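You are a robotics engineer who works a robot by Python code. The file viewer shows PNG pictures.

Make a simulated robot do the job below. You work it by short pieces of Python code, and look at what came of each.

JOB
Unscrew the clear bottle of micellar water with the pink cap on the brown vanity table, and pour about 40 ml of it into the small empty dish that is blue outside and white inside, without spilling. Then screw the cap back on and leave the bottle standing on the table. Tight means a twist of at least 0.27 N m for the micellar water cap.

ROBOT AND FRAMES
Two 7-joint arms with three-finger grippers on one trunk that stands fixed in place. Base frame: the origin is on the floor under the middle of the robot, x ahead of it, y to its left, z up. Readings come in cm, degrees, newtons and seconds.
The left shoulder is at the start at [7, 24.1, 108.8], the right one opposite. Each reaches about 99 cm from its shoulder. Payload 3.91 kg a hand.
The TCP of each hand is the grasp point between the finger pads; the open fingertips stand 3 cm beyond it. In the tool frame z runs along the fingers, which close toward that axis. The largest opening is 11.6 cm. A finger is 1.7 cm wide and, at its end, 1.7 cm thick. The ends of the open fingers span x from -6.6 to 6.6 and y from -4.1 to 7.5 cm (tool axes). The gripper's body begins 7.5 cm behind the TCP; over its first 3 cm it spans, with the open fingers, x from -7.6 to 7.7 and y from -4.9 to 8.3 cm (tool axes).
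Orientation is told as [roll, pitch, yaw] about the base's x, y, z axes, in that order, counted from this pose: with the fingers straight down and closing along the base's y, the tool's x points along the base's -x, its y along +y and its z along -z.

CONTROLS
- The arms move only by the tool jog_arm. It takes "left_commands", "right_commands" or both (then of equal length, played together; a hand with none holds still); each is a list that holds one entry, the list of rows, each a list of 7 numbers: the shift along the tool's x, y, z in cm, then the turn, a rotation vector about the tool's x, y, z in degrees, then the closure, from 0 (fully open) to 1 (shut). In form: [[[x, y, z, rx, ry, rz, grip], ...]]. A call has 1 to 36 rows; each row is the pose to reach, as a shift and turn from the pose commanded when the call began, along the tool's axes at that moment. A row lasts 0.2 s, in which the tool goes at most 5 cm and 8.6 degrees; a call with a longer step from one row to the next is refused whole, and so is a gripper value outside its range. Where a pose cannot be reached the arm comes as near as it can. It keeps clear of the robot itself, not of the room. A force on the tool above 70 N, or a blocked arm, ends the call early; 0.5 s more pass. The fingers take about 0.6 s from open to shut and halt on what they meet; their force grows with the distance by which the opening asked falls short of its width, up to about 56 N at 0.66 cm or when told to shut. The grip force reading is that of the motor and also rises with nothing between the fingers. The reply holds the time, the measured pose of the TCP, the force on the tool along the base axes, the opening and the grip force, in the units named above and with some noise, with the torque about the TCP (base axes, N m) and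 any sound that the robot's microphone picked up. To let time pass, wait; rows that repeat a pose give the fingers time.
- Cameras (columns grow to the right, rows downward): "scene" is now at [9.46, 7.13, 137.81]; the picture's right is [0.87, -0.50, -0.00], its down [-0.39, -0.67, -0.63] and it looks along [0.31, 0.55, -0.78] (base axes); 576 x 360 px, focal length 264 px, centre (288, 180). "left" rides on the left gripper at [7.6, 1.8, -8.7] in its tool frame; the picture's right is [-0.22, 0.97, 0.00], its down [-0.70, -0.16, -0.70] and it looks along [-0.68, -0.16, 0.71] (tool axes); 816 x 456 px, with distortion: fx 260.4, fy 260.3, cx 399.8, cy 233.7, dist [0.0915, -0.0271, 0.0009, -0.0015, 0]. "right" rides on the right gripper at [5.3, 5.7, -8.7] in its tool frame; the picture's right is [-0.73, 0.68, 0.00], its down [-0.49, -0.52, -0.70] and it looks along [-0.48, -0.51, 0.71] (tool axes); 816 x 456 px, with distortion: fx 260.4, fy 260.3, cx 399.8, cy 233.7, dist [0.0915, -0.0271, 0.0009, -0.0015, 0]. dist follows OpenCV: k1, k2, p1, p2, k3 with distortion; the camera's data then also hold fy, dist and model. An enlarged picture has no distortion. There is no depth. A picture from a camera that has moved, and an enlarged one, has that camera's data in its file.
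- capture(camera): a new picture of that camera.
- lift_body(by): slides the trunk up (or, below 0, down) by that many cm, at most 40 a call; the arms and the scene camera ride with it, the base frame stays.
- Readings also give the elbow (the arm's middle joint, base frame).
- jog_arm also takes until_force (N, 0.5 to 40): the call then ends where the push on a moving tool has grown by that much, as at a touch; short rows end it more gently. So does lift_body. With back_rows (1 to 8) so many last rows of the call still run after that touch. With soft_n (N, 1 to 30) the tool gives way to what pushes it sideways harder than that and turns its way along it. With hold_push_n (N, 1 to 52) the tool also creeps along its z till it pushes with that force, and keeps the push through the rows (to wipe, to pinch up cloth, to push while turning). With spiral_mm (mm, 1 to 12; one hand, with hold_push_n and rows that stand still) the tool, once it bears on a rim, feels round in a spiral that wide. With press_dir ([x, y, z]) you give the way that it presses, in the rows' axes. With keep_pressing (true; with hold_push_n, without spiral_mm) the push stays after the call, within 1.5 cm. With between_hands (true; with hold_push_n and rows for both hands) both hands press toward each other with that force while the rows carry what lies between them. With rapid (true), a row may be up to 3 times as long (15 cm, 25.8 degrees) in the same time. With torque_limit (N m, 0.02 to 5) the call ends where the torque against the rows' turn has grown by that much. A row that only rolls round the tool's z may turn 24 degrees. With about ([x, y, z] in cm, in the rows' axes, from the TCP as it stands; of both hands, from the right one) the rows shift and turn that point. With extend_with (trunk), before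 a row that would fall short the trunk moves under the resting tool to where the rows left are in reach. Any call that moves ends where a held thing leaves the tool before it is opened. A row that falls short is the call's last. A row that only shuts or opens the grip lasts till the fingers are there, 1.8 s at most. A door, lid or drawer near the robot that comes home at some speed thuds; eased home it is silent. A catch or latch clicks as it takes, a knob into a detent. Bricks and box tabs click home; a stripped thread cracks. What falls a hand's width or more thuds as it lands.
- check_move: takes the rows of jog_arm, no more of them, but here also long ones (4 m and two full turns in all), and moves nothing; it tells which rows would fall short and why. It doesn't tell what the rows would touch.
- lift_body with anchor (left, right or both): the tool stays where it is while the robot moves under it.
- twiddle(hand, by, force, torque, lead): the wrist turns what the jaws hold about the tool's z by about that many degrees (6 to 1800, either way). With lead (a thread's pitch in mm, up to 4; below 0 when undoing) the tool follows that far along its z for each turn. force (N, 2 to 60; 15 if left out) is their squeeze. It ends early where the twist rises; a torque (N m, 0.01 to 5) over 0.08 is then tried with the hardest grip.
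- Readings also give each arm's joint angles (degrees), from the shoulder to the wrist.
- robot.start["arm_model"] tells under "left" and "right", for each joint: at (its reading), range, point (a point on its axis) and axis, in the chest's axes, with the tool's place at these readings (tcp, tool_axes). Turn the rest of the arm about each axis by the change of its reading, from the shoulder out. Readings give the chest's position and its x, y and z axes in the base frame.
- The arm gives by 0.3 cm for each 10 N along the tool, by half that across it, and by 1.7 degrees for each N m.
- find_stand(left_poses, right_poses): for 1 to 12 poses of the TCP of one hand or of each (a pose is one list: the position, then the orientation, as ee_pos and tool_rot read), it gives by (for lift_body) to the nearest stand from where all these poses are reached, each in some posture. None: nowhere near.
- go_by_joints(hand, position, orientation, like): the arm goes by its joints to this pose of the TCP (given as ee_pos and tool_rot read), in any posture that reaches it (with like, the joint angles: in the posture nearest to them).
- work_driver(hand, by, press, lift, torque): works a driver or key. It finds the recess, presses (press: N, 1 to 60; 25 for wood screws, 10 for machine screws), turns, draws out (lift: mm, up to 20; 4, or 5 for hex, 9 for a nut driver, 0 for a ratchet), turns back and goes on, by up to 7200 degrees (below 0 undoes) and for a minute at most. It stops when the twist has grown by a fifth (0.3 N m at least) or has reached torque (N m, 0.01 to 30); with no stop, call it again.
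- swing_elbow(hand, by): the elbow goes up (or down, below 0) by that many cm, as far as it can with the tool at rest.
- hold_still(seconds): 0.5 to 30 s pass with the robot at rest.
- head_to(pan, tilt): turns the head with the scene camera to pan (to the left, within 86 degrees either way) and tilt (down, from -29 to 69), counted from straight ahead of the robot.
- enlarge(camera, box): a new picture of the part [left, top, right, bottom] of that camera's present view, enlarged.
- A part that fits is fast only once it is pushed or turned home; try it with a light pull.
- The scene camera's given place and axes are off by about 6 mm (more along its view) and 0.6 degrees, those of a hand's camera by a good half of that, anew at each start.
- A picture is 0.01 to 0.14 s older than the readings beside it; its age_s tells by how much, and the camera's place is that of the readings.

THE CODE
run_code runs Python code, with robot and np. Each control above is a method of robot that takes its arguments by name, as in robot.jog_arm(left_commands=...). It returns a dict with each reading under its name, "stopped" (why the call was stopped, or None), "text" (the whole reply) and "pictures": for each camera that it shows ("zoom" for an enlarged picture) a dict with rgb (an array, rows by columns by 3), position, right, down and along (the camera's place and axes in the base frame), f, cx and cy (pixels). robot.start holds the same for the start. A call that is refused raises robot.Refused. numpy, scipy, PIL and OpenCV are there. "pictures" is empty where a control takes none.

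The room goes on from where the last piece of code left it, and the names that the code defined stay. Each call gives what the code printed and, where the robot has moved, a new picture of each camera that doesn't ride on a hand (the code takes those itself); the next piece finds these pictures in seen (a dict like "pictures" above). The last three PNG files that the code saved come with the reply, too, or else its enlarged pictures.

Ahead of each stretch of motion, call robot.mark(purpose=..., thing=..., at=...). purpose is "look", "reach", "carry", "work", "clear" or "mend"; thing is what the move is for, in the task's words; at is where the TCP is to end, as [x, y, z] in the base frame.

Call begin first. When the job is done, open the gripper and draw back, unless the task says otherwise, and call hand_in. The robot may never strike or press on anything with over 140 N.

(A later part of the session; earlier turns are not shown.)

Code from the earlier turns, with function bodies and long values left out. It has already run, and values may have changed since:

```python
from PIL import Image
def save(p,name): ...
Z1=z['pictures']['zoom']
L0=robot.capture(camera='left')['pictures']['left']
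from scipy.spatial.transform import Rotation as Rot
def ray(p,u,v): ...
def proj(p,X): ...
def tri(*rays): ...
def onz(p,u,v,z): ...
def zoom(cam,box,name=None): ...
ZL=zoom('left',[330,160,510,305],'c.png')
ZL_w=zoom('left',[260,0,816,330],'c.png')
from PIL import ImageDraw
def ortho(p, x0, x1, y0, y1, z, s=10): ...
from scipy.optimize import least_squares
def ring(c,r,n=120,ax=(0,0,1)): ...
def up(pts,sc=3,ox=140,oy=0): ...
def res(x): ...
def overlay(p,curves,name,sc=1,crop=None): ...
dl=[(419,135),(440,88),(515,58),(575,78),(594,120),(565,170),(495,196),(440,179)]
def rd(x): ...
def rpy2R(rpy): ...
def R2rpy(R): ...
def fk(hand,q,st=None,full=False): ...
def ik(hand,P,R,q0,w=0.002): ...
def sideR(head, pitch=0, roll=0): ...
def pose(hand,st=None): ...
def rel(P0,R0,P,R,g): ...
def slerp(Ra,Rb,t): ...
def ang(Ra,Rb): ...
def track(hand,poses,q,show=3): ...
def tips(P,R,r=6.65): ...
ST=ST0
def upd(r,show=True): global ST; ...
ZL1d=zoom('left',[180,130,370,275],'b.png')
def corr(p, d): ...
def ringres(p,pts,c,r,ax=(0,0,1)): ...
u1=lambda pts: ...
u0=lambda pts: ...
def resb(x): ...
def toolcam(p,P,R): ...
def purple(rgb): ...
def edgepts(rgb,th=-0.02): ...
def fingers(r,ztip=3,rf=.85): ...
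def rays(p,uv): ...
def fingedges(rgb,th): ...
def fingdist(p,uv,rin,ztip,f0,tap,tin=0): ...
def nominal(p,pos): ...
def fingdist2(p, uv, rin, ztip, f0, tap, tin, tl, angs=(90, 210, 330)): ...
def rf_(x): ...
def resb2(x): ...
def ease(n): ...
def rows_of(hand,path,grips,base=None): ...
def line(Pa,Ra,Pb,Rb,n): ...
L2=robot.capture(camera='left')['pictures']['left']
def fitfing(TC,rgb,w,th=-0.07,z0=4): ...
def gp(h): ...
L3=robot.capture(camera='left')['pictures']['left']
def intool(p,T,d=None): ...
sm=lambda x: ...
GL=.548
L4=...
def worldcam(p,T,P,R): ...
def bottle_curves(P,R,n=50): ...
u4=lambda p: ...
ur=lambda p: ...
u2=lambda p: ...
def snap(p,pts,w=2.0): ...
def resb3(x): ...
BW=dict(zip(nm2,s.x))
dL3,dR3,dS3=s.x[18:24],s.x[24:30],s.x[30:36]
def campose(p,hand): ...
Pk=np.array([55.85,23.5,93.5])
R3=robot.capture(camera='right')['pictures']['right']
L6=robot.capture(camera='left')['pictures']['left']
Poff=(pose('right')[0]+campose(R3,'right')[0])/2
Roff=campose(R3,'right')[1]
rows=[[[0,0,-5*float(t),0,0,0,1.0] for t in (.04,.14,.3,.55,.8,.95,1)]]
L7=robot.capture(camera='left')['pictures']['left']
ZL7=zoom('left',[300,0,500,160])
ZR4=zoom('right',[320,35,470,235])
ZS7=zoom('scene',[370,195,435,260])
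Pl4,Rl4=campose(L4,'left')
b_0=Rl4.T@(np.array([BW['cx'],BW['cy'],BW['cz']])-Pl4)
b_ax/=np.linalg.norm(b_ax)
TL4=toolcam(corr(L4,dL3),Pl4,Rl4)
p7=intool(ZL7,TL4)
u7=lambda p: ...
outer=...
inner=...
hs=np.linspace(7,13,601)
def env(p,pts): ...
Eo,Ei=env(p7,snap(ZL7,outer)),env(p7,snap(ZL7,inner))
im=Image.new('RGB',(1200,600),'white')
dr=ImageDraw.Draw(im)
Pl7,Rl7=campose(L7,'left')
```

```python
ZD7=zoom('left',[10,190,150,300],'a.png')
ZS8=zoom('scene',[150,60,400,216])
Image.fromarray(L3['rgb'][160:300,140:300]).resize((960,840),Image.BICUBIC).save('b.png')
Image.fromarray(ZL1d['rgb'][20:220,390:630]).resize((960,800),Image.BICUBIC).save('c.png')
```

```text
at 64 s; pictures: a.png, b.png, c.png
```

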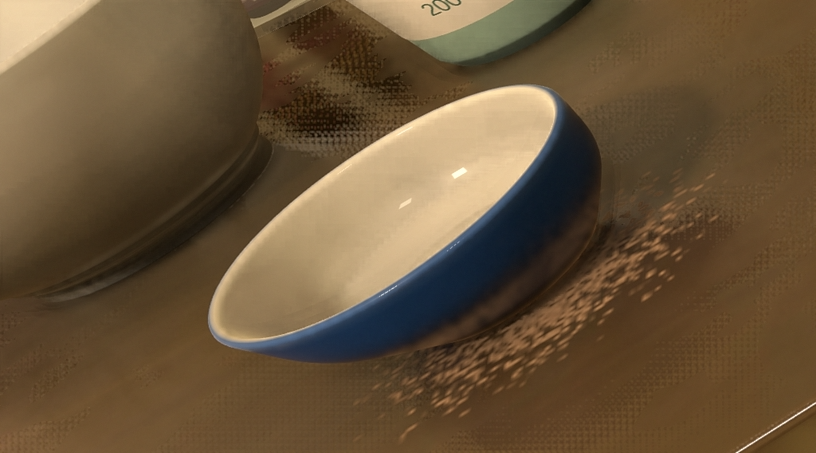

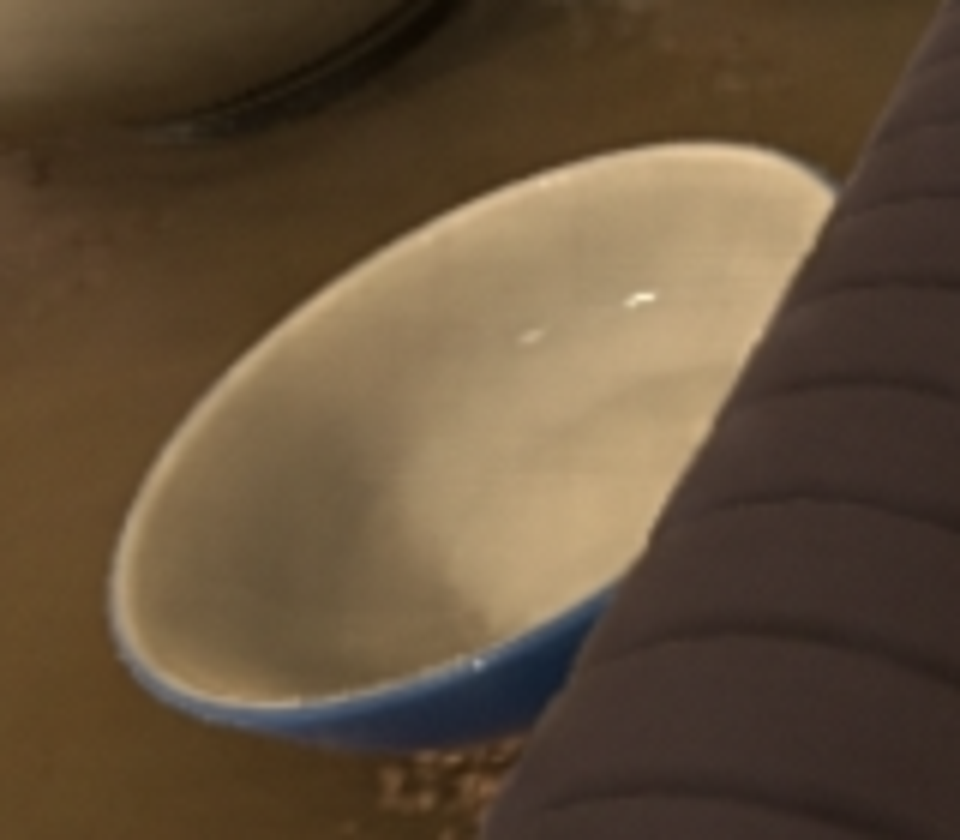

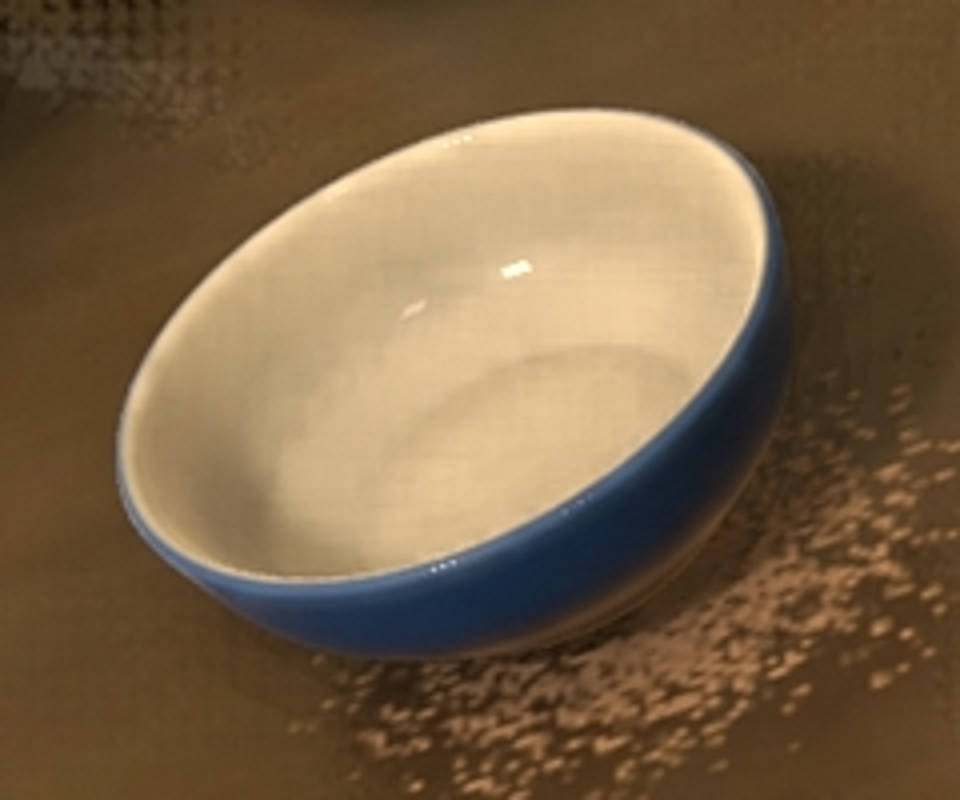

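```python
rim7=[(212,318),(240,258),(300,195),(400,127),(480,92),(535,87),(556,108),(535,160),(470,226),(380,292),(300,330),(250,342),(222,336)]
rim1=up([(122,450),(160,345),(260,238),(400,152),(560,110),(680,122),(750,175),(766,250),(735,345),(640,448),(500,535),(340,579),(210,567),(145,520)],4,390,20)
rim3=up([(115,590),(160,455),(280,322),(450,213),(620,152),(760,148),(825,188),(620,575),(480,657),(300,704),(190,692),(135,650)],6,140,160)
obs=[(corr(ZD7,dL3),rim7,1.5),(corr(ZL1d,dL3),rim1,.7),(corr(L3,dL3),rim3,.4),(corr(ZL,dL3),dl,1.5)]
s=least_squares(lambda x:np.concatenate([ringres(p,pp,x[:3],x[3])/w for p,pp,w in obs]),[59.9,61.4,79,4.1],loss='soft_l1');print(s.x.round(2),np.sqrt(np.mean(s.fun**2)))
DC=s.x[:3].copy();DR=s.x[3]
TZ=BW['bz']-.03
# outer profile envelope
def env2(p,pts,o0,hs):
    d=rays(p,pts);o=np.array(p['position'])-o0;out=[]
    for dd in d:
        t=(hs-o[2])/dd[2];X=o+t[:,None]*dd;out.append(np.hypot(X[:,0],X[:,1]))
    return np.array(out)
hh=np.linspace(0,3.2,17);o0=np.r_[DC[:2],TZ]
Ea=env2(obs[0][0],[(235,348),(270,357),(320,363),(380,358),(440,343),(570,108),(592,138),(602,175),(598,215)],o0,hh)
Eb=env2(obs[1][0],up([(200,590),(270,635),(380,660),(470,655),(790,290),(790,380),(765,465),(700,545)],4,390,20),o0,hh)
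print(np.c_[hh,Ea.min(0),Eb.min(0)].round(2))
bot=up([(385,462),(440,400),(520,360),(610,345),(680,365)],4,390,20);bot3=up([(545,440),(610,395),(710,365)],6,140,160)
s=least_squares(lambda x:np.r_[ringres(obs[1][0],bot,[*DC[:2],x[0]],x[1]),ringres(obs[2][0],bot3,[*DC[:2],x[0]],x[1])],[76.5,2]);print('inner bottom',s.x[0]-TZ,s.x[1],s.fun.round(1))
# bottle volume model
PH=np.array([.22,.4,9.9,10.28,10.5,10.72,10.9,11.0,12.12]);PR=np.array([1.8,1.95,1.95,1.83,1.65,1.35,.95,.87,.87])
hb=np.linspace(.22,12.12,1200);rb=np.interp(hb,PH,PR);dh=hb[1]-hb[0]
def seg(l,r):
    c=np.clip(l/r,-1,1);return r*r*(np.pi/2+np.arcsin(c)+c*np.sqrt(1-c*c))
def vol_plane(th,h0,y0):
    # liquid plane through the point at height h0 on the axis, y0 above the axis
    return float((seg(y0+(h0-hb)/np.tan(np.radians(th)),rb)).sum()*dh)
V0=float((np.pi*rb**2)[hb<BW['liq']].sum()*dh);print('V0',V0,'cap',(np.pi*rb**2).sum()*dh)
for th in np.arange(70,90,1.): print(th,round(vol_plane(th,12.12,-.87),1),round(V0-vol_plane(th,12.12,-.87),1))
print('basin',tri(ray(corr(L0,dL3),617,193),ray(corr(L3,dL3),133,113)),'soap',onz(corr(L3,dL3),283,140,TZ))
```

```text
[60.01 61.52 78.95  4.11] 1.3654767831356542
[[0.   2.29 2.32]
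 [0.2  2.42 2.55]
 [0.4  2.64 2.78]
 [0.6  2.91 3.  ]
 [0.8  3.2  3.21]
 [1.   3.34 3.43]
 [1.2  3.54 3.63]
 [1.4  3.74 3.74]
 [1.6  3.8  3.87]
 [1.8  3.92 3.94]
 [2.   4.06 3.99]
 [2.2  4.04 4.06]
 [2.4  4.1  4.14]
 [2.6  4.17 4.25]
 [2.8  4.15 4.35]
 [3.   4.2  4.45]
 [3.2  4.32 4.58]]
inner bottom 0.7743060985604302 2.308129198599361 [-0.6  0.4 -0.2 -0.4  0.3  0.4  0.6 -0.3]
V0 88.51466726968572 cap 127.1368496195588
70.0 104.8 -16.2
71.0 103.0 -14.5
72.0 101.0 -12.5
73.0 98.8 -10.3
74.0 96.4 -7.9
75.0 93.6 -5.1
76.0 90.4 -1.9
77.0 86.8 1.7
78.0 82.7 5.8
79.0 78.4 10.1
80.0 74.0 14.5
81.0 69.4 19.1
82.0 64.7 23.8
83.0 60.0 28.6
84.0 55.2 33.3
85.0 50.4 38.1
86.0 45.7 42.8
87.0 41.1 47.4
88.0 36.5 52.0
89.0 32.0 56.5
basin (array([61.65498546, 82.77118702, 81.62467524]), [0.3669417584761969, 0.3669417584762165]) soap [70.6280215  73.85956077 75.9143541 ]
at 64 s; pictures: none, as the robot has not moved
```

```python
obsB=[(corr(L3,dL3),[(44,150),(65,120),(120,88),(180,72),(208,75),(190,97),(130,133),(75,152)]),(corr(L2,dL3),[(127,105),(150,82),(200,62),(240,57),(246,66),(205,95),(150,114)]),(corr(ZL_w,dL3),[(450,228),(510,215),(560,228),(575,255),(555,300),(520,322)])]
s=least_squares(lambda x:np.concatenate([ringres(p,pp,x[:3],x[3]) for p,pp in obsB]),[62,83,82,8],loss='soft_l1');print('basin',s.x.round(2),np.sqrt(np.mean(s.fun**2)));BAS=s.x
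# bottle frame in the tool
xb=b_ax;zb=np.array([0,0,1.])-b_ax[2]*b_ax;zb/=np.linalg.norm(zb);yb=np.cross(zb,xb);RB=np.stack([xb,yb,zb],1)
mouth=b_0+12.12*b_ax
def pourR(head,tilt,spin):
    return sideR(head,0,tilt)@Rot.from_rotvec([np.radians(-spin),0,0]).as_matrix()@RB.T
def pourpose(head,tilt,spin,lip):
    R=pourR(head,tilt,spin);a=R@b_ax
    right=np.array([np.sin(np.radians(head)),-np.cos(np.radians(head)),0]);t=np.radians(tilt)
    low=right*np.cos(t)-np.array([0,0,np.sin(t)])
    return np.array(lip)-.95*low-R@mouth,R
def handpts(P,R,r=3.76):
    pts=[];nm=[]
    for a in (90,210,330):
        e=np.array([np.cos(np.radians(a)),np.sin(np.radians(a)),0]);tn=np.array([-e[1],e[0],0])
        for z in np.linspace(-6.5,2.15,8): pts.append(np.r_[P+R@(r*e+[0,0,z]),.87]);nm.append('finger')
        for z in (-7.2,-10.5):
            for w in(-1.1,1.1): pts.append(np.r_[P+R@(8.5*e+w*tn+[0,0,z]),0]);nm.append('rail')
        for w in(-1.1,1.1): pts.append(np.r_[P+R@((r+1.5)*e+w*tn+[0,0,-6.2]),0]);nm.append('knuckle')
    pts.append(np.r_[P+R@np.array([8.3,1.9,-9]),2.2]);nm.append('cam')
    for h,rr in list(zip(np.linspace(0,10.3,12),[2.15]*12))+[(12.12,1.06)]:
        for q in ring(b_0+h*b_ax,rr,16,b_ax): pts.append(np.r_[P+R@q,0]);nm.append('bottle')
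    return np.array(pts),nm
def clear(P,R):
    pts,nm=handpts(P,R);X=pts[:,:3];rr=pts[:,3];out={}
    over=(X[:,0]-55.16)*.709+(X[:,1]-48.48)*.705>-1
    def cyl(c,r,top): return np.hypot(np.maximum(np.hypot(*(X[:,:2]-c[:2]).T)-r,0),np.maximum(X[:,2]-top,0))-rr
    for k,d in (('table',np.where(over,X[:,2]-rr-TZ,99)),('dish',cyl(DC,4.25,79.0)),('basin',cyl(BAS,BAS[3]+.2,BAS[2])),('soap',cyl(np.array([71.,74.]),3,92)),('card',cyl(np.array([46.,66.3]),5.6,76.7))):
        i=d.argmin();out[k]=(round(float(d[i]),1),nm[i])
    return out
q=np.array(ST['left_joint angles'])
for head in (25,35):
  rt=np.array([np.sin(np.radians(head)),-np.cos(np.radians(head)),0])
  for tilt,hl in ((68,6.8),(76,6.2),(80,5.8),(86,5.5)):
    P,R=pourpose(head,tilt,30,np.r_[DC[:2],TZ+hl]-.8*rt)
    qq,e=ik('left',P,R,np.array([85,55,20,95,-45,90,40.]))
    print(head,tilt,P.round(1),R[:,2].round(2),(R@b_ax).round(2),clear(P,R),qq.round(0),fk('left',qq,full=True)[2][3].round(0))
```

```text
basin [61.8  80.78 82.93  7.85] 3.647346455177542
25 68 [56.6 68.3 82.3] [ 0.82  0.28 -0.5 ] [ 0.39 -0.84  0.37] {'table': (1.2, 'bottle'), 'dish': (1.0, 'bottle'), 'basin': (0.5, 'finger'), 'soap': (8.6, 'finger'), 'card': (2.0, 'rail')} [101.  86.  31.  91. -44.  30.  65.] [ 12.  61. 123.]
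25 76 [56.6 68.3 82.7] [ 0.79  0.35 -0.51] [ 0.41 -0.88  0.24] {'table': (1.6, 'finger'), 'dish': (1.1, 'bottle'), 'basin': (0.4, 'finger'), 'soap': (8.7, 'finger'), 'card': (2.3, 'rail')} [104.  85.  29.  93. -34.  34.  48.] [ 12.  61. 123.]
25 80 [56.6 68.2 82.7] [ 0.77  0.38 -0.51] [ 0.42 -0.89  0.17] {'table': (1.6, 'finger'), 'dish': (0.9, 'bottle'), 'basin': (0.5, 'finger'), 'soap': (8.7, 'finger'), 'card': (2.3, 'rail')} [105.  84.  27.  94. -31.  37.  41.] [ 13.  61. 123.]
25 86 [56.7 68.1 83.1] [ 0.75  0.43 -0.5 ] [ 0.42 -0.9   0.07] {'table': (2.0, 'finger'), 'dish': (1.0, 'bottle'), 'basin': (0.5, 'bottle'), 'soap': (8.7, 'finger'), 'card': (2.7, 'rail')} [120.  67.  -2.  95. -32.  48.  53.] [ 21.  58. 129.]
35 68 [55.4 67.6 82.3] [ 0.76  0.42 -0.5 ] [ 0.53 -0.76  0.37] {'table': (1.2, 'bottle'), 'dish': (1.0, 'bottle'), 'basin': (2.0, 'finger'), 'soap': (9.5, 'finger'), 'card': (1.8, 'bottle')} [102.  85.  30.  96. -30.  43.  52.] [ 13.  61. 123.]
35 76 [55.5 67.6 82.7] [ 0.72  0.48 -0.51] [ 0.56 -0.79  0.24] {'table': (1.6, 'finger'), 'dish': (1.1, 'bottle'), 'basin': (2.0, 'finger'), 'soap': (9.5, 'finger'), 'card': (2.3, 'rail')} [104.  83.  28.  98. -25.  48.  39.] [ 13.  61. 123.]
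35 80 [55.5 67.6 82.7] [ 0.7   0.51 -0.51] [ 0.56 -0.81  0.17] {'table': (1.6, 'finger'), 'dish': (0.9, 'bottle'), 'basin': (2.0, 'finger'), 'soap': (9.5, 'finger'), 'card': (2.3, 'rail')} [106.  82.  26.  98. -23.  51.  34.] [ 14.  61. 124.]
35 86 [55.6 67.4 83.1] [ 0.67  0.55 -0.5 ] [ 0.57 -0.82  0.07] {'table': (2.0, 'finger'), 'dish': (1.0, 'bottle'), 'basin': (2.1, 'finger'), 'soap': (9.5, 'finger'), 'card': (2.7, 'rail')} [109.  79.  22.  99. -21.  56.  28.] [ 16.  60. 124.]
at 64 s; pictures: none, as the robot has not moved
```

```python
cur=[ring(BAS[:3],BAS[3],90)]
overlay(corr(L3,dL3),cur,'a.png',4,(20,50,260,200))
overlay(corr(ZL_w,dL3),cur,'b.png',3,(360,180,640,380))
overlay(corr(Z1,dS3),cur,'c.png',4,(20,0,220,130))
```

```text
at 64 s; pictures: a.png, b.png, c.png
```

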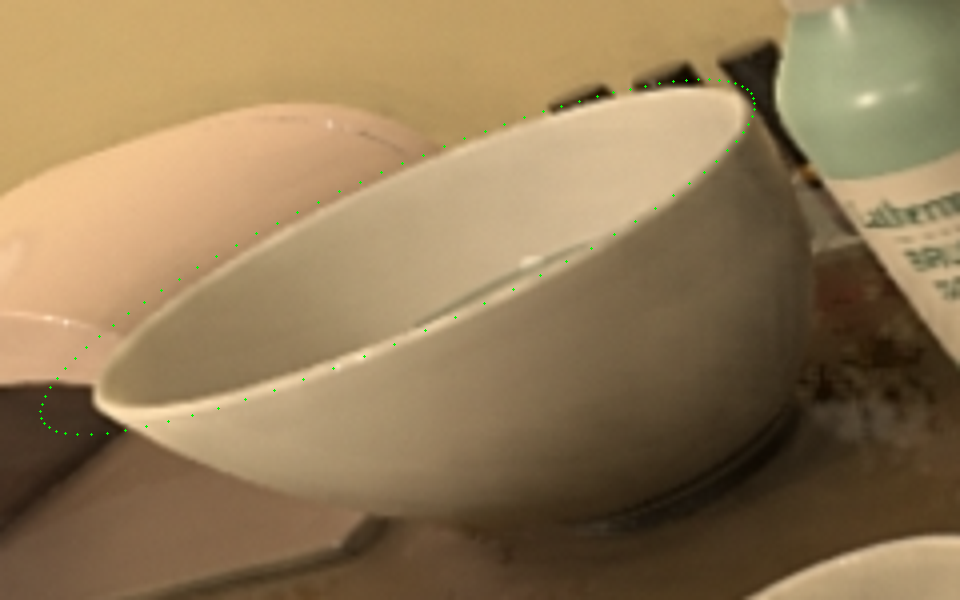

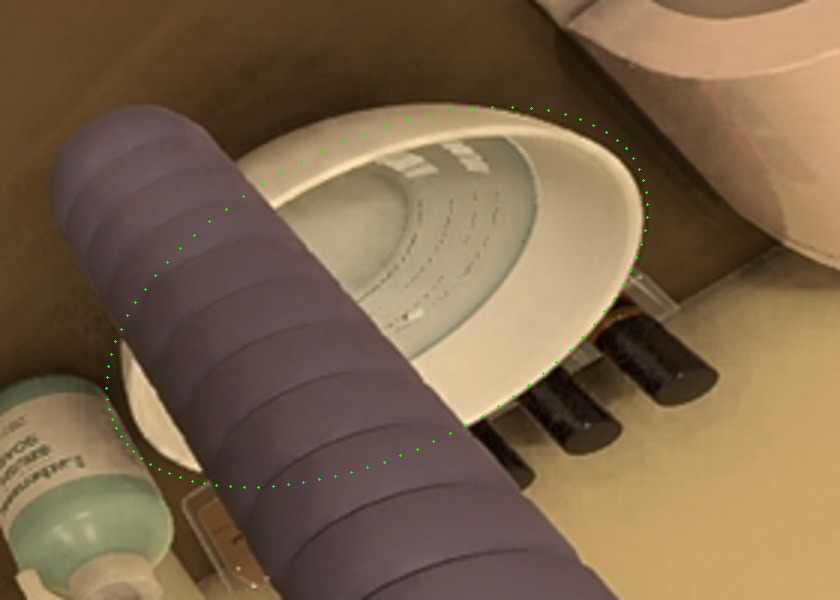

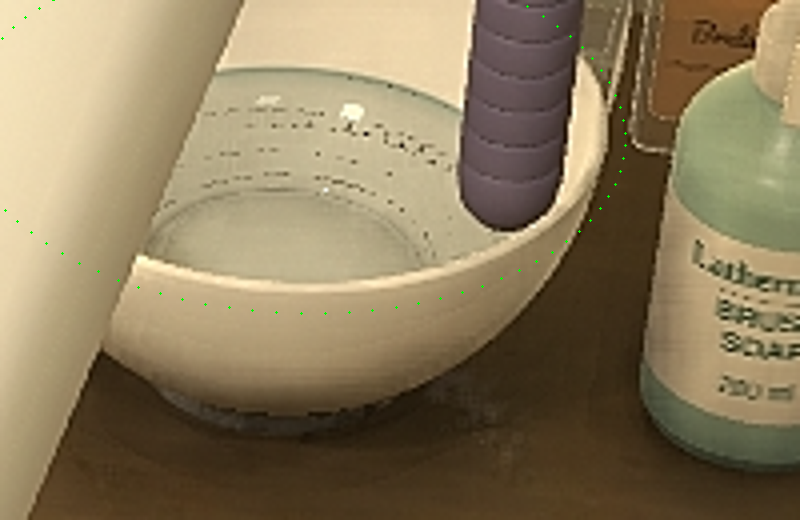

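```python
obsB=[(corr(L3,dL3),up([(96,395),(170,300),(330,202),(520,125),(700,86),(748,105),(690,187),(560,270),(340,370),(150,418)],4,20,50)),(corr(ZL_w,dL3),up([(275,200),(400,138),(510,122),(600,145),(642,210),(610,310),(480,418),(135,410),(190,468)],3,360,180)),(corr(Z1,dS3),up([(140,265),(300,292),(450,272),(560,220),(606,135)],4,20,0))]
s=least_squares(lambda x:np.concatenate([ringres(p,pp,x[:3],x[3]) for p,pp in obsB]),[62,82,83,7.5],loss='soft_l1');print('basin',s.x.round(2),np.sqrt(np.mean(s.fun**2)));BAS=s.x
HEAD=38;SPIN=30
rt=np.array([np.sin(np.radians(HEAD)),-np.cos(np.radians(HEAD)),0])
def lipat(tilt): return np.r_[DC[:2],TZ+np.interp(tilt,[60,68,76,80,86],[8.0,7.0,6.2,5.85,5.55])]-.7*rt
def pp_(tilt): return pourpose(HEAD,tilt,SPIN,lipat(tilt))
for t in (66,68,76,80,86): print(t,pp_(t)[0].round(1),clear(*pp_(t)))
Pl0=(campose(L7,'left')[0]+pose('left')[0]+campose(L6,'left')[0])/3;Rl0=campose(L7,'left')[1]
PcA,RcA=Pl0.copy(),Rl0.copy()
Pe,Re=pp_(68)
def carry(k):
    # k 0..1 from the cap place to the pour start
    kp=sm(k);P=Pl0+(Pe-Pl0)*sm(k/.88)
    P[2]=Pl0[2]+2.6*sm((k-.12)/.3)+(Pe[2]-Pl0[2]-2.6)*sm((k-.62)/.38)
    R=pourR(10+(HEAD-10)*sm(k/.8),68*sm((k-.22)/.78),SPIN*sm((k-.15)/.75))
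    dR=pourR(10,0,0).T@Rl0
    return P,R@slerp(dR,np.eye(3),sm(k/.3))
cpath=[carry(k) for k in np.linspace(0,1,31)[1:]]
Q=track('left',cpath,np.array(ST['left_joint angles']),5)
prev=(Pl0,Rl0)
for i,(P,R) in enumerate(cpath):
    cl=clear(P,R);pts,_=handpts(P,R)
    dcap=min(np.linalg.norm(pts[:,:3]-np.array([55.9,23.55,z]),axis=1).min()-3.1 for z in (98.5,100))
    print(i,P.round(1),'step',round(np.linalg.norm(P-prev[0]),1),round(ang(R,prev[1]),1),'tilt',round(np.degrees(np.arccos((R@b_ax)[2]))),{k:v[0] for k,v in cl.items()},round(dcap,1));prev=(P,R)
full=cpath+[pp_(t) for t in (72,76,80,84,87)]
print(robot.check_move(left_commands=rows_of('left',full,GL,(Pl0,Rl0)))['text'])
```

```text
basin [62.19 81.4  82.7   7.48] 0.7504904540494528
66 [55.2 67.3 82.5] {'table': (1.2, 'bottle'), 'dish': (0.8, 'finger'), 'basin': (3.6, 'finger'), 'soap': (9.8, 'finger'), 'card': (1.5, 'bottle')}
68 [55.2 67.3 82.5] {'table': (1.4, 'bottle'), 'dish': (1.0, 'finger'), 'basin': (3.6, 'finger'), 'soap': (9.8, 'finger'), 'card': (1.6, 'bottle')}
76 [55.2 67.3 82.7] {'table': (1.6, 'finger'), 'dish': (1.1, 'bottle'), 'basin': (3.6, 'finger'), 'soap': (9.7, 'finger'), 'card': (2.1, 'bottle')}
80 [55.2 67.2 82.8] {'table': (1.7, 'finger'), 'dish': (1.0, 'bottle'), 'basin': (3.6, 'finger'), 'soap': (9.7, 'finger'), 'card': (2.4, 'rail')}
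86 [55.3 67.1 83.2] {'table': (2.1, 'finger'), 'dish': (1.0, 'bottle'), 'basin': (3.8, 'finger'), 'soap': (9.7, 'finger'), 'card': (2.7, 'rail')}
0 [ 89.  27.  23. 118. -64. 135. 101.] 0.0 elbow [ 41.  40. 121.]
5 [ 91.  33.  20. 118. -63. 131. 105.] 0.0 elbow [ 39.  43. 122.]
10 [101.  43.   9. 119. -61. 119. 111.] 0.0 elbow [ 35.  49. 127.]
15 [113.  46.  -8. 114. -55.  99. 115.] 0.0 elbow [ 32.  51. 131.]
20 [118.  42. -21. 107. -45.  77. 117.] 0.0 elbow [ 32.  50. 135.]
25 [113.  37. -23.  99. -36.  64. 113.] 0.0 elbow [ 35.  48. 133.]
29 [109.  34. -22.  98. -31.  63. 109.] 0.0 elbow [ 36.  46. 131.]
0 [54.9 24.5 85.6] step 0.2 0.1 tilt 0 {'table': 99.0, 'dish': 30.0, 'basin': 46.5, 'soap': 45.4, 'card': 32.6} 3.4
1 [54.9 25.  85.6] step 0.5 0.4 tilt 0 {'table': 99.0, 'dish': 29.5, 'basin': 45.9, 'soap': 44.9, 'card': 32.1} 3.3
2 [54.9 25.9 85.6] step 0.8 0.6 tilt 0 {'table': 99.0, 'dish': 28.7, 'basin': 45.1, 'soap': 44.0, 'card': 31.4} 3.4
3 [54.9 27.  85.6] step 1.1 0.9 tilt 0 {'table': 99.0, 'dish': 27.6, 'basin': 44.0, 'soap': 42.9, 'card': 30.4} 3.5
4 [54.9 28.4 85.8] step 1.4 1.0 tilt 0 {'table': 99.0, 'dish': 26.2, 'basin': 42.6, 'soap': 41.6, 'card': 29.2} 3.9
5 [54.9 30.  86.1] step 1.6 0.9 tilt 0 {'table': 99.0, 'dish': 24.6, 'basin': 41.0, 'soap': 40.1, 'card': 27.8} 4.5
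6 [54.9 31.8 86.4] step 1.8 0.7 tilt 0 {'table': 99.0, 'dish': 22.9, 'basin': 39.2, 'soap': 38.3, 'card': 26.1} 5.5
7 [55.  33.8 86.9] step 2.0 0.9 tilt 1 {'table': 99.0, 'dish': 21.0, 'basin': 37.1, 'soap': 36.5, 'card': 24.3} 6.8
8 [55.  35.9 87.3] step 2.2 1.4 tilt 2 {'table': 99.0, 'dish': 19.0, 'basin': 35.0, 'soap': 34.5, 'card': 22.2} 8.2
9 [55.  38.2 87.7] step 2.3 1.9 tilt 4 {'table': 99.0, 'dish': 16.9, 'basin': 32.7, 'soap': 32.5, 'card': 20.1} 8.7
10 [55.  40.5 88. ] step 2.4 2.4 tilt 6 {'table': 99.0, 'dish': 14.8, 'basin': 30.3, 'soap': 30.4, 'card': 17.8} 9.7
11 [55.  42.9 88.2] step 2.4 2.9 tilt 9 {'table': 99.0, 'dish': 12.6, 'basin': 27.8, 'soap': 28.2, 'card': 15.6} 11.1
12 [55.  45.3 88.2] step 2.4 3.3 tilt 12 {'table': 6.3, 'dish': 10.5, 'basin': 25.3, 'soap': 25.9, 'card': 13.5} 13.0
13 [55.1 47.8 88.2] step 2.4 3.7 tilt 16 {'table': 6.0, 'dish': 8.4, 'basin': 22.8, 'soap': 23.8, 'card': 11.7} 15.0
14 [55.1 50.2 88.2] step 2.4 3.9 tilt 20 {'table': 5.9, 'dish': 6.3, 'basin': 20.3, 'soap': 21.7, 'card': 10.1} 17.1
15 [55.1 52.5 88.2] step 2.4 4.2 tilt 24 {'table': 5.8, 'dish': 4.7, 'basin': 18.0, 'soap': 19.8, 'card': 8.8} 19.1
16 [55.1 54.8 88.2] step 2.3 4.4 tilt 28 {'table': 5.8, 'dish': 3.6, 'basin': 15.7, 'soap': 18.1, 'card': 8.3} 21.2
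17 [55.1 57.  88.2] step 2.2 4.5 tilt 33 {'table': 5.7, 'dish': 2.9, 'basin': 13.6, 'soap': 16.6, 'card': 7.9} 22.9
18 [55.1 59.1 88.2] step 2.0 4.5 tilt 37 {'table': 5.8, 'dish': 2.8, 'basin': 11.7, 'soap': 15.2, 'card': 7.0} 24.4
19 [55.2 60.9 88. ] step 1.9 4.5 tilt 41 {'table': 5.6, 'dish': 2.7, 'basin': 10.0, 'soap': 13.8, 'card': 6.0} 25.9
20 [55.2 62.6 87.6] step 1.7 4.4 tilt 46 {'table': 5.3, 'dish': 2.9, 'basin': 8.4, 'soap': 12.6, 'card': 5.2} 27.2
21 [55.2 64.1 87. ] step 1.6 4.2 tilt 50 {'table': 4.9, 'dish': 3.4, 'basin': 7.0, 'soap': 11.7, 'card': 4.6} 28.4
22 [55.2 65.3 86.3] step 1.4 3.9 tilt 53 {'table': 4.3, 'dish': 2.8, 'basin': 5.7, 'soap': 10.9, 'card': 4.0} 29.4
23 [55.2 66.3 85.6] step 1.2 3.6 tilt 57 {'table': 3.8, 'dish': 2.0, 'basin': 4.8, 'soap': 10.3, 'card': 3.5} 30.3
24 [55.2 66.9 84.8] step 1.0 3.2 tilt 60 {'table': 3.2, 'dish': 1.4, 'basin': 4.1, 'soap': 10.0, 'card': 3.0} 30.9
25 [55.2 67.3 84.1] step 0.8 2.8 tilt 63 {'table': 2.6, 'dish': 1.0, 'basin': 3.7, 'soap': 9.8, 'card': 2.6} 31.2
26 [55.2 67.3 83.5] step 0.6 2.2 tilt 65 {'table': 2.1, 'dish': 0.8, 'basin': 3.6, 'soap': 9.8, 'card': 2.2} 31.2
27 [55.2 67.3 83. ] step 0.5 1.7 tilt 67 {'table': 1.7, 'dish': 0.9, 'basin': 3.6, 'soap': 9.8, 'card': 1.9} 31.3
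28 [55.2 67.3 82.6] step 0.3 1.0 tilt 68 {'table': 1.5, 'dish': 1.0, 'basin': 3.6, 'soap': 9.8, 'card': 1.7} 31.4
29 [55.2 67.3 82.5] step 0.1 0.4 tilt 68 {'table': 1.4, 'dish': 1.0, 'basin': 3.6, 'soap': 9.8, 'card': 1.6} 31.4
every row is in reach
at 64 s; pictures: scene
```

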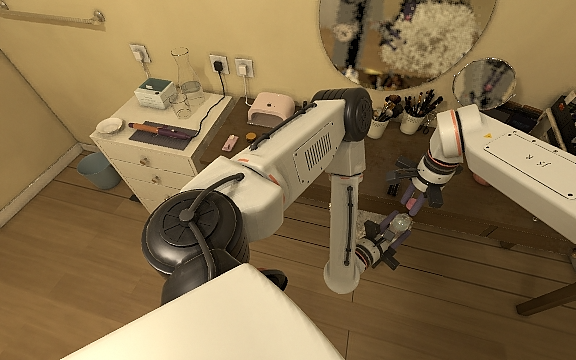

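```python
def lipat(tilt): return np.r_[DC[:2],TZ+np.interp(tilt,[60,68,76,80,86],[8.4,7.4,6.35,5.95,5.6])]-.7*rt
Pe,Re=pp_(68)
cpath=[carry(k) for k in np.linspace(0,1,31)[1:]]
robot.mark(purpose='carry',thing='open bottle to the dish',at=[float(v) for v in Pe])
upd(robot.jog_arm(left_commands=rows_of('left',cpath,GL,(Pl0,Rl0))))
CL=(Pe,Re)
L8=robot.capture(camera='left')['pictures']['left'];save(L8,'a.png')
Pl8,Rl8=campose(L8,'left');print(Pl8,Pe,'tilt',np.degrees(np.arccos((Rl8@b_ax)[2])),ang(Rl8,Re))
ZL8=zoom('left',[300,0,660,260])
overlay(corr(ZL8,dL3),[ring(DC,DR,120)],'b.png',1.5)
ZS8=zoom('scene',[280,115,370,190],'c.png')
```

```text
time: 70.3
left_ee_pos: [55.23, 67.34, 83.0]
left_tool_rot: [-58.2, 18.9, 133.2]
left_wrist_force: [1.2, 0.2, -0.6]
left_torque: [-0.01, 0.0, -0.01]
left_grip_width: 5.8
left_grip_force: 51.0
left_joint angles: [110.6, 35.2, -22.2, 99.1, -31.6, 63.8, 107.5]
left_elbow: [35.64, 46.44, 132.29]
right_ee_pos: [55.9, 23.58, 99.4]
right_tool_rot: [-0.1, 0.2, 19.9]
right_wrist_force: [0.1, 0.4, 0.6]
right_torque: [-0.03, -0.02, 0.01]
right_grip_width: 2.52
right_grip_force: 56.0
right_joint angles: [102.4, -13.9, 69.9, 64.5, 85.1, 89.4, -152.7]
right_elbow: [41.69, -12.19, 131.42]
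left joints allow a turn about the tool's z of: [110.0, -120.0]
trunk travel left (down, up): [-78.3, 5.7]
chest position: [0.53, 0.4, 124.58]
chest axes: [[1.0, 0.0, -0.0043], [0.0, 1.0, -0.0029], [0.0043, 0.0029, 1.0]]
head pan, tilt: [60.1, 50.7]
stopped: None
[55.20225278 67.25365183 82.89093759] [55.19835834 67.27930897 82.90205068] tilt 67.95383991575807 0.0959237720500988
at 71 s; pictures: scene, a.png, b.png, c.png
```

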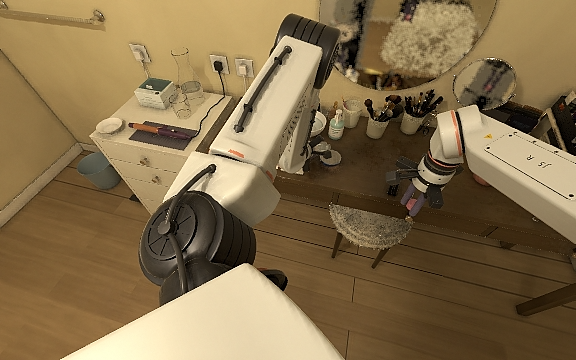

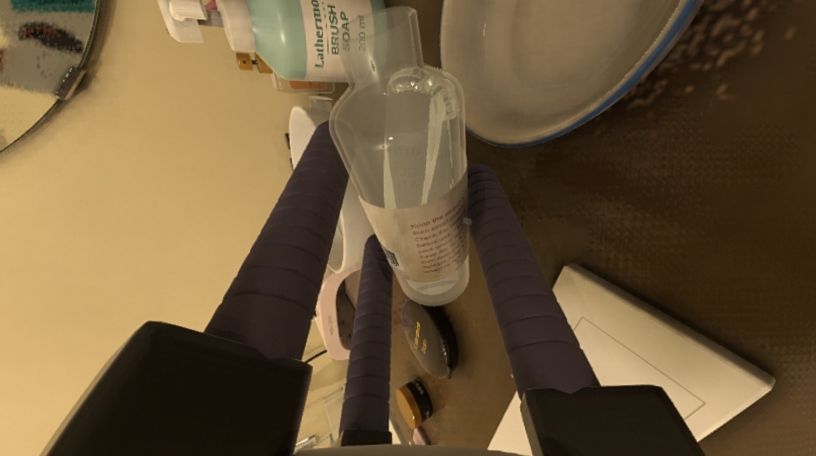

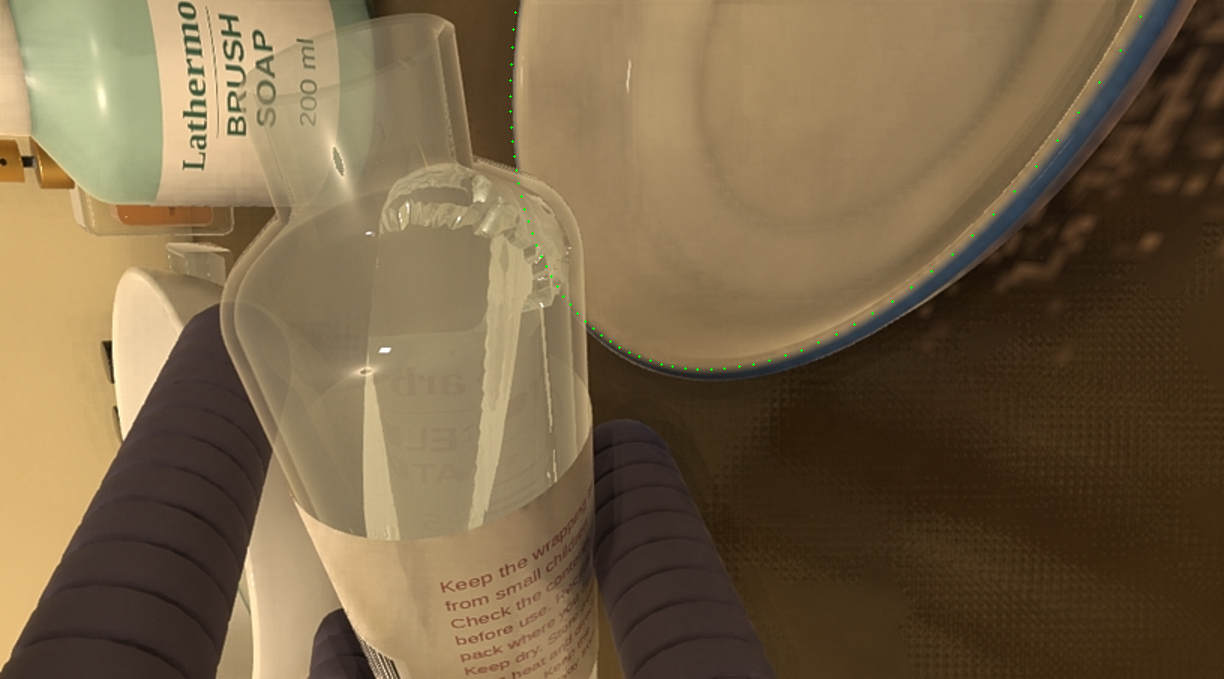

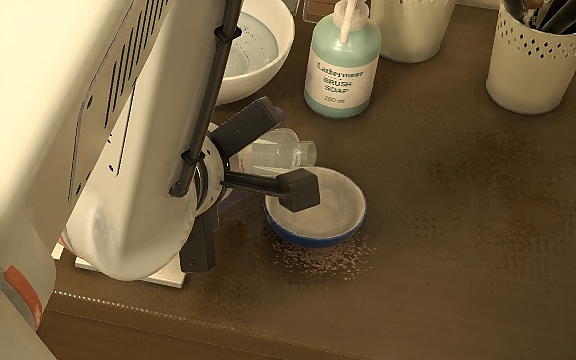

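```python
from scipy.optimize import brentq
def liqcurve(R,V):
    # liquid boundary on the inner wall, tool frame
    upv=R.T@np.array([0,0,1.]);th=np.degrees(np.arccos(upv@b_ax));e1=upv-(upv@b_ax)*b_ax;e1/=np.linalg.norm(e1);e2=np.cross(b_ax,e1)
    y0=brentq(lambda y:vol_plane(th,10,y)-V,-30,30)
    hs_=np.r_[np.linspace(.3,9.5,40),np.linspace(9.6,12.1,60)];r_=np.interp(hs_,PH,PR);l=y0+(10-hs_)/np.tan(np.radians(th));k=np.abs(l)<r_
    w=np.sqrt(r_[k]**2-l[k]**2);base=b_0+np.outer(hs_[k],b_ax)+np.outer(l[k],e1)
    return np.r_[base+np.outer(w,e2),base-np.outer(w,e2)]
ZL8b=zoom('left',[310,0,490,230])
overlay(intool(ZL8b,TL4),[liqcurve(Rl8,V0)],'a.png',2.5,(230,0,590,453))
Image.fromarray(ZL8b['rgb'][:,230:590]).resize((900,1132),Image.BICUBIC).save('b.png')
s=least_squares(lambda x:ringres(corr(ZL8,dL3),up([(517,60),(530,200),(600,333),(700,370),(800,355),(900,300),(1020,195),(1140,45)],1.5,0,0),x[:3],DR),DC);print(s.x,DC)
overlay(corr(ZS8,dS3),[ring(DC,DR,60),np.array([lipat(68),np.r_[lipat(68)[:2],TZ+.8]])],'c.png',4,(220,110,420,270))
```

```text
[59.95738093 61.45354618 78.91127703] [60.00630105 61.51843295 78.95498155]
at 71 s; pictures: a.png, b.png, c.png
```

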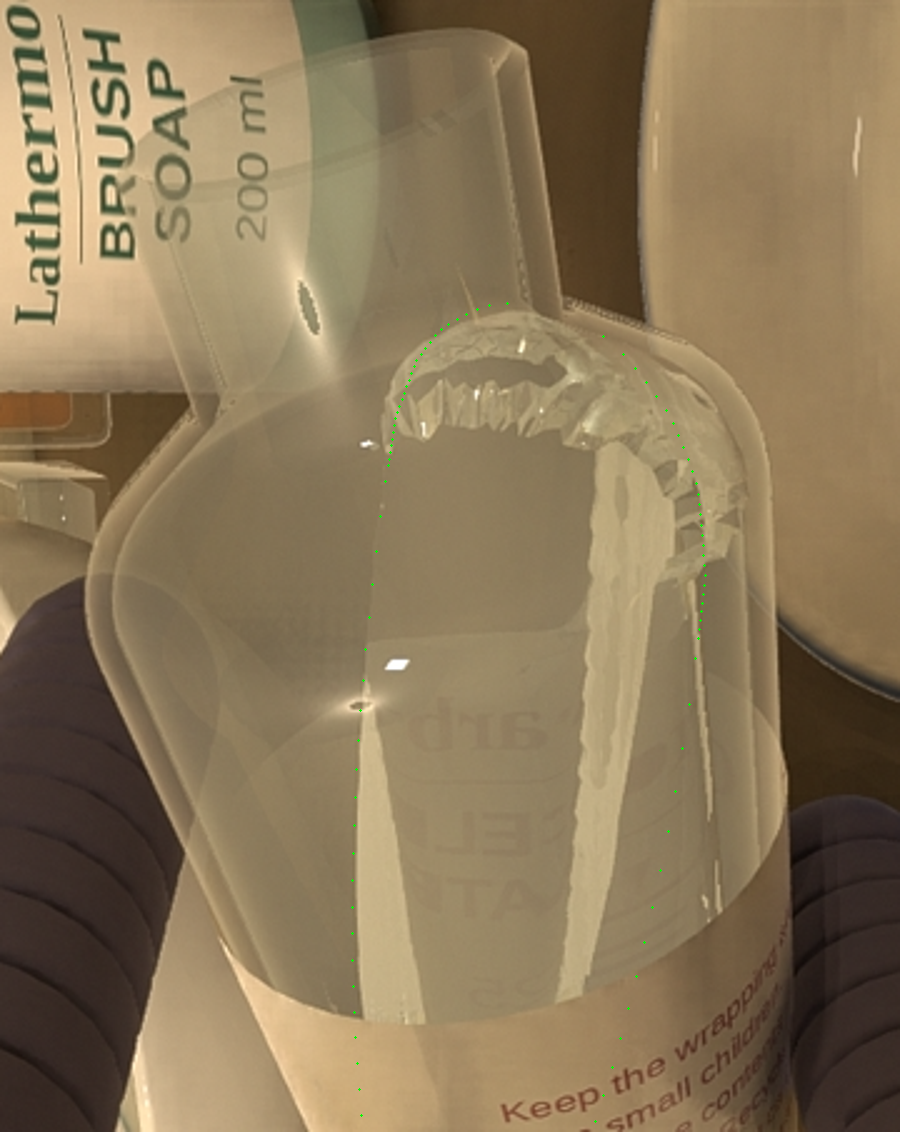

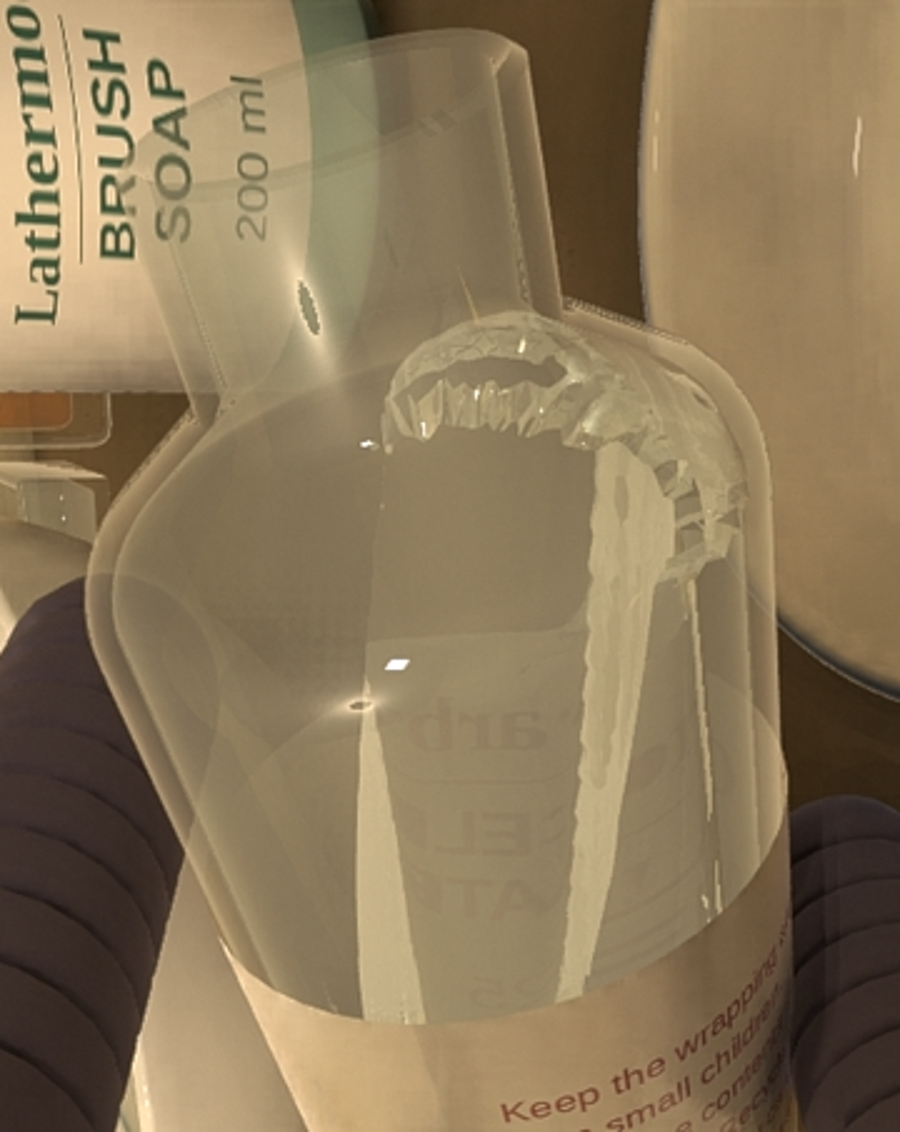

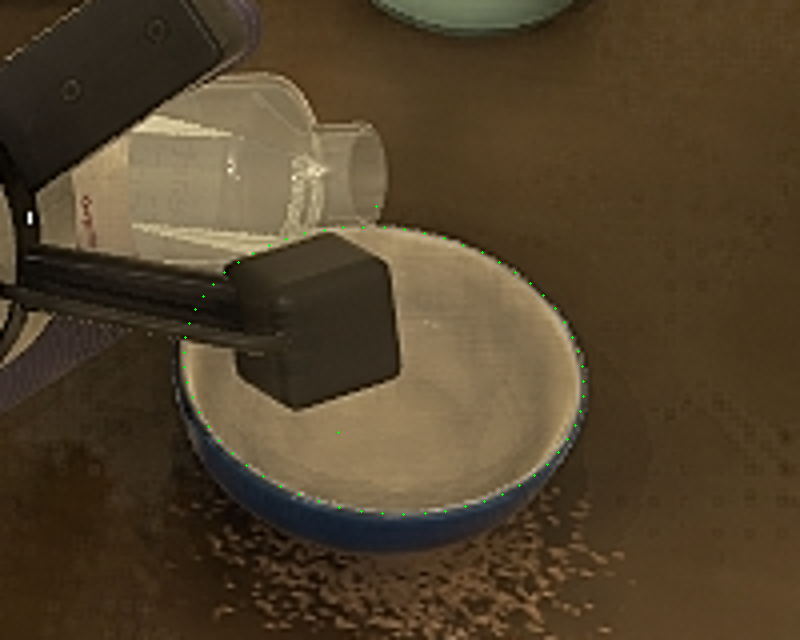

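```python
tilts=[69,71,73,75,77,78.6,80,81.2,82.3,83.3,84.1,84.8,85.3,85.6,85.7,85.7,85.7,85.7]
path=[pp_(t) for t in tilts]
robot.mark(purpose='work',thing='pour micellar water into the dish',at=[float(v) for v in path[-1][0]])
upd(robot.jog_arm(left_commands=rows_of('left',path,GL,CL)))
CL=path[-1]
L9=robot.capture(camera='left')['pictures']['left']
ZL9=zoom('left',[300,0,660,260]);ZL9b=zoom('left',[310,0,490,230]);ZS9=zoom('scene',[300,130,360,180],'c.png')
Pl9,Rl9=campose(L9,'left');print(Pl9,'tilt',np.degrees(np.arccos((Rl9@b_ax)[2])))
Image.fromarray(ZL9['rgb']).resize((1224,680),Image.BICUBIC).save('a.png')
overlay(intool(ZL9b,TL4),[liqcurve(Rl9,V0-40),liqcurve(Rl9,V0-30)],'b.png',2.5,(230,0,590,453))
```

```text
time: 74.9
left_ee_pos: [55.13, 67.08, 83.16]
left_tool_rot: [-59.7, 1.6, 133.0]
left_wrist_force: [0.0, 0.2, -1.9]
left_mean force: [-0.03, -0.19, -1.07]
left_torque: [0.0, -0.01, 0.01]
left_grip_width: 5.8
left_grip_force: 50.8
left_joint angles: [107.1, 24.3, -24.7, 100.1, -14.4, 60.6, 94.9]
left_elbow: [39.64, 41.01, 131.41]
right_ee_pos: [55.9, 23.57, 99.4]
right_tool_rot: [-0.1, 0.2, 19.9]
right_wrist_force: [-0.1, 0.2, 0.5]
right_mean force: [0.01, 0.28, 0.02]
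right_torque: [0.01, -0.02, 0.01]
right_grip_width: 2.52
right_grip_force: 55.9
right_joint angles: [102.4, -14.0, 69.9, 64.5, 85.0, 89.4, -152.7]
right_elbow: [41.78, -11.96, 131.24]
left joints allow a turn about the tool's z of: [80.0, -150.0]
trunk travel left (down, up): [-78.3, 5.7]
chest position: [0.57, 0.39, 124.66]
chest axes: [[1.0, 0.0, -0.0044], [0.0, 1.0, -0.0027], [0.0044, 0.0027, 1.0]]
head pan, tilt: [60.1, 50.7]
stopped: None
[55.39166041 67.12146428 82.98342843] tilt 85.28007181678055
at 76 s; pictures: scene, c.png, a.png, b.png
```

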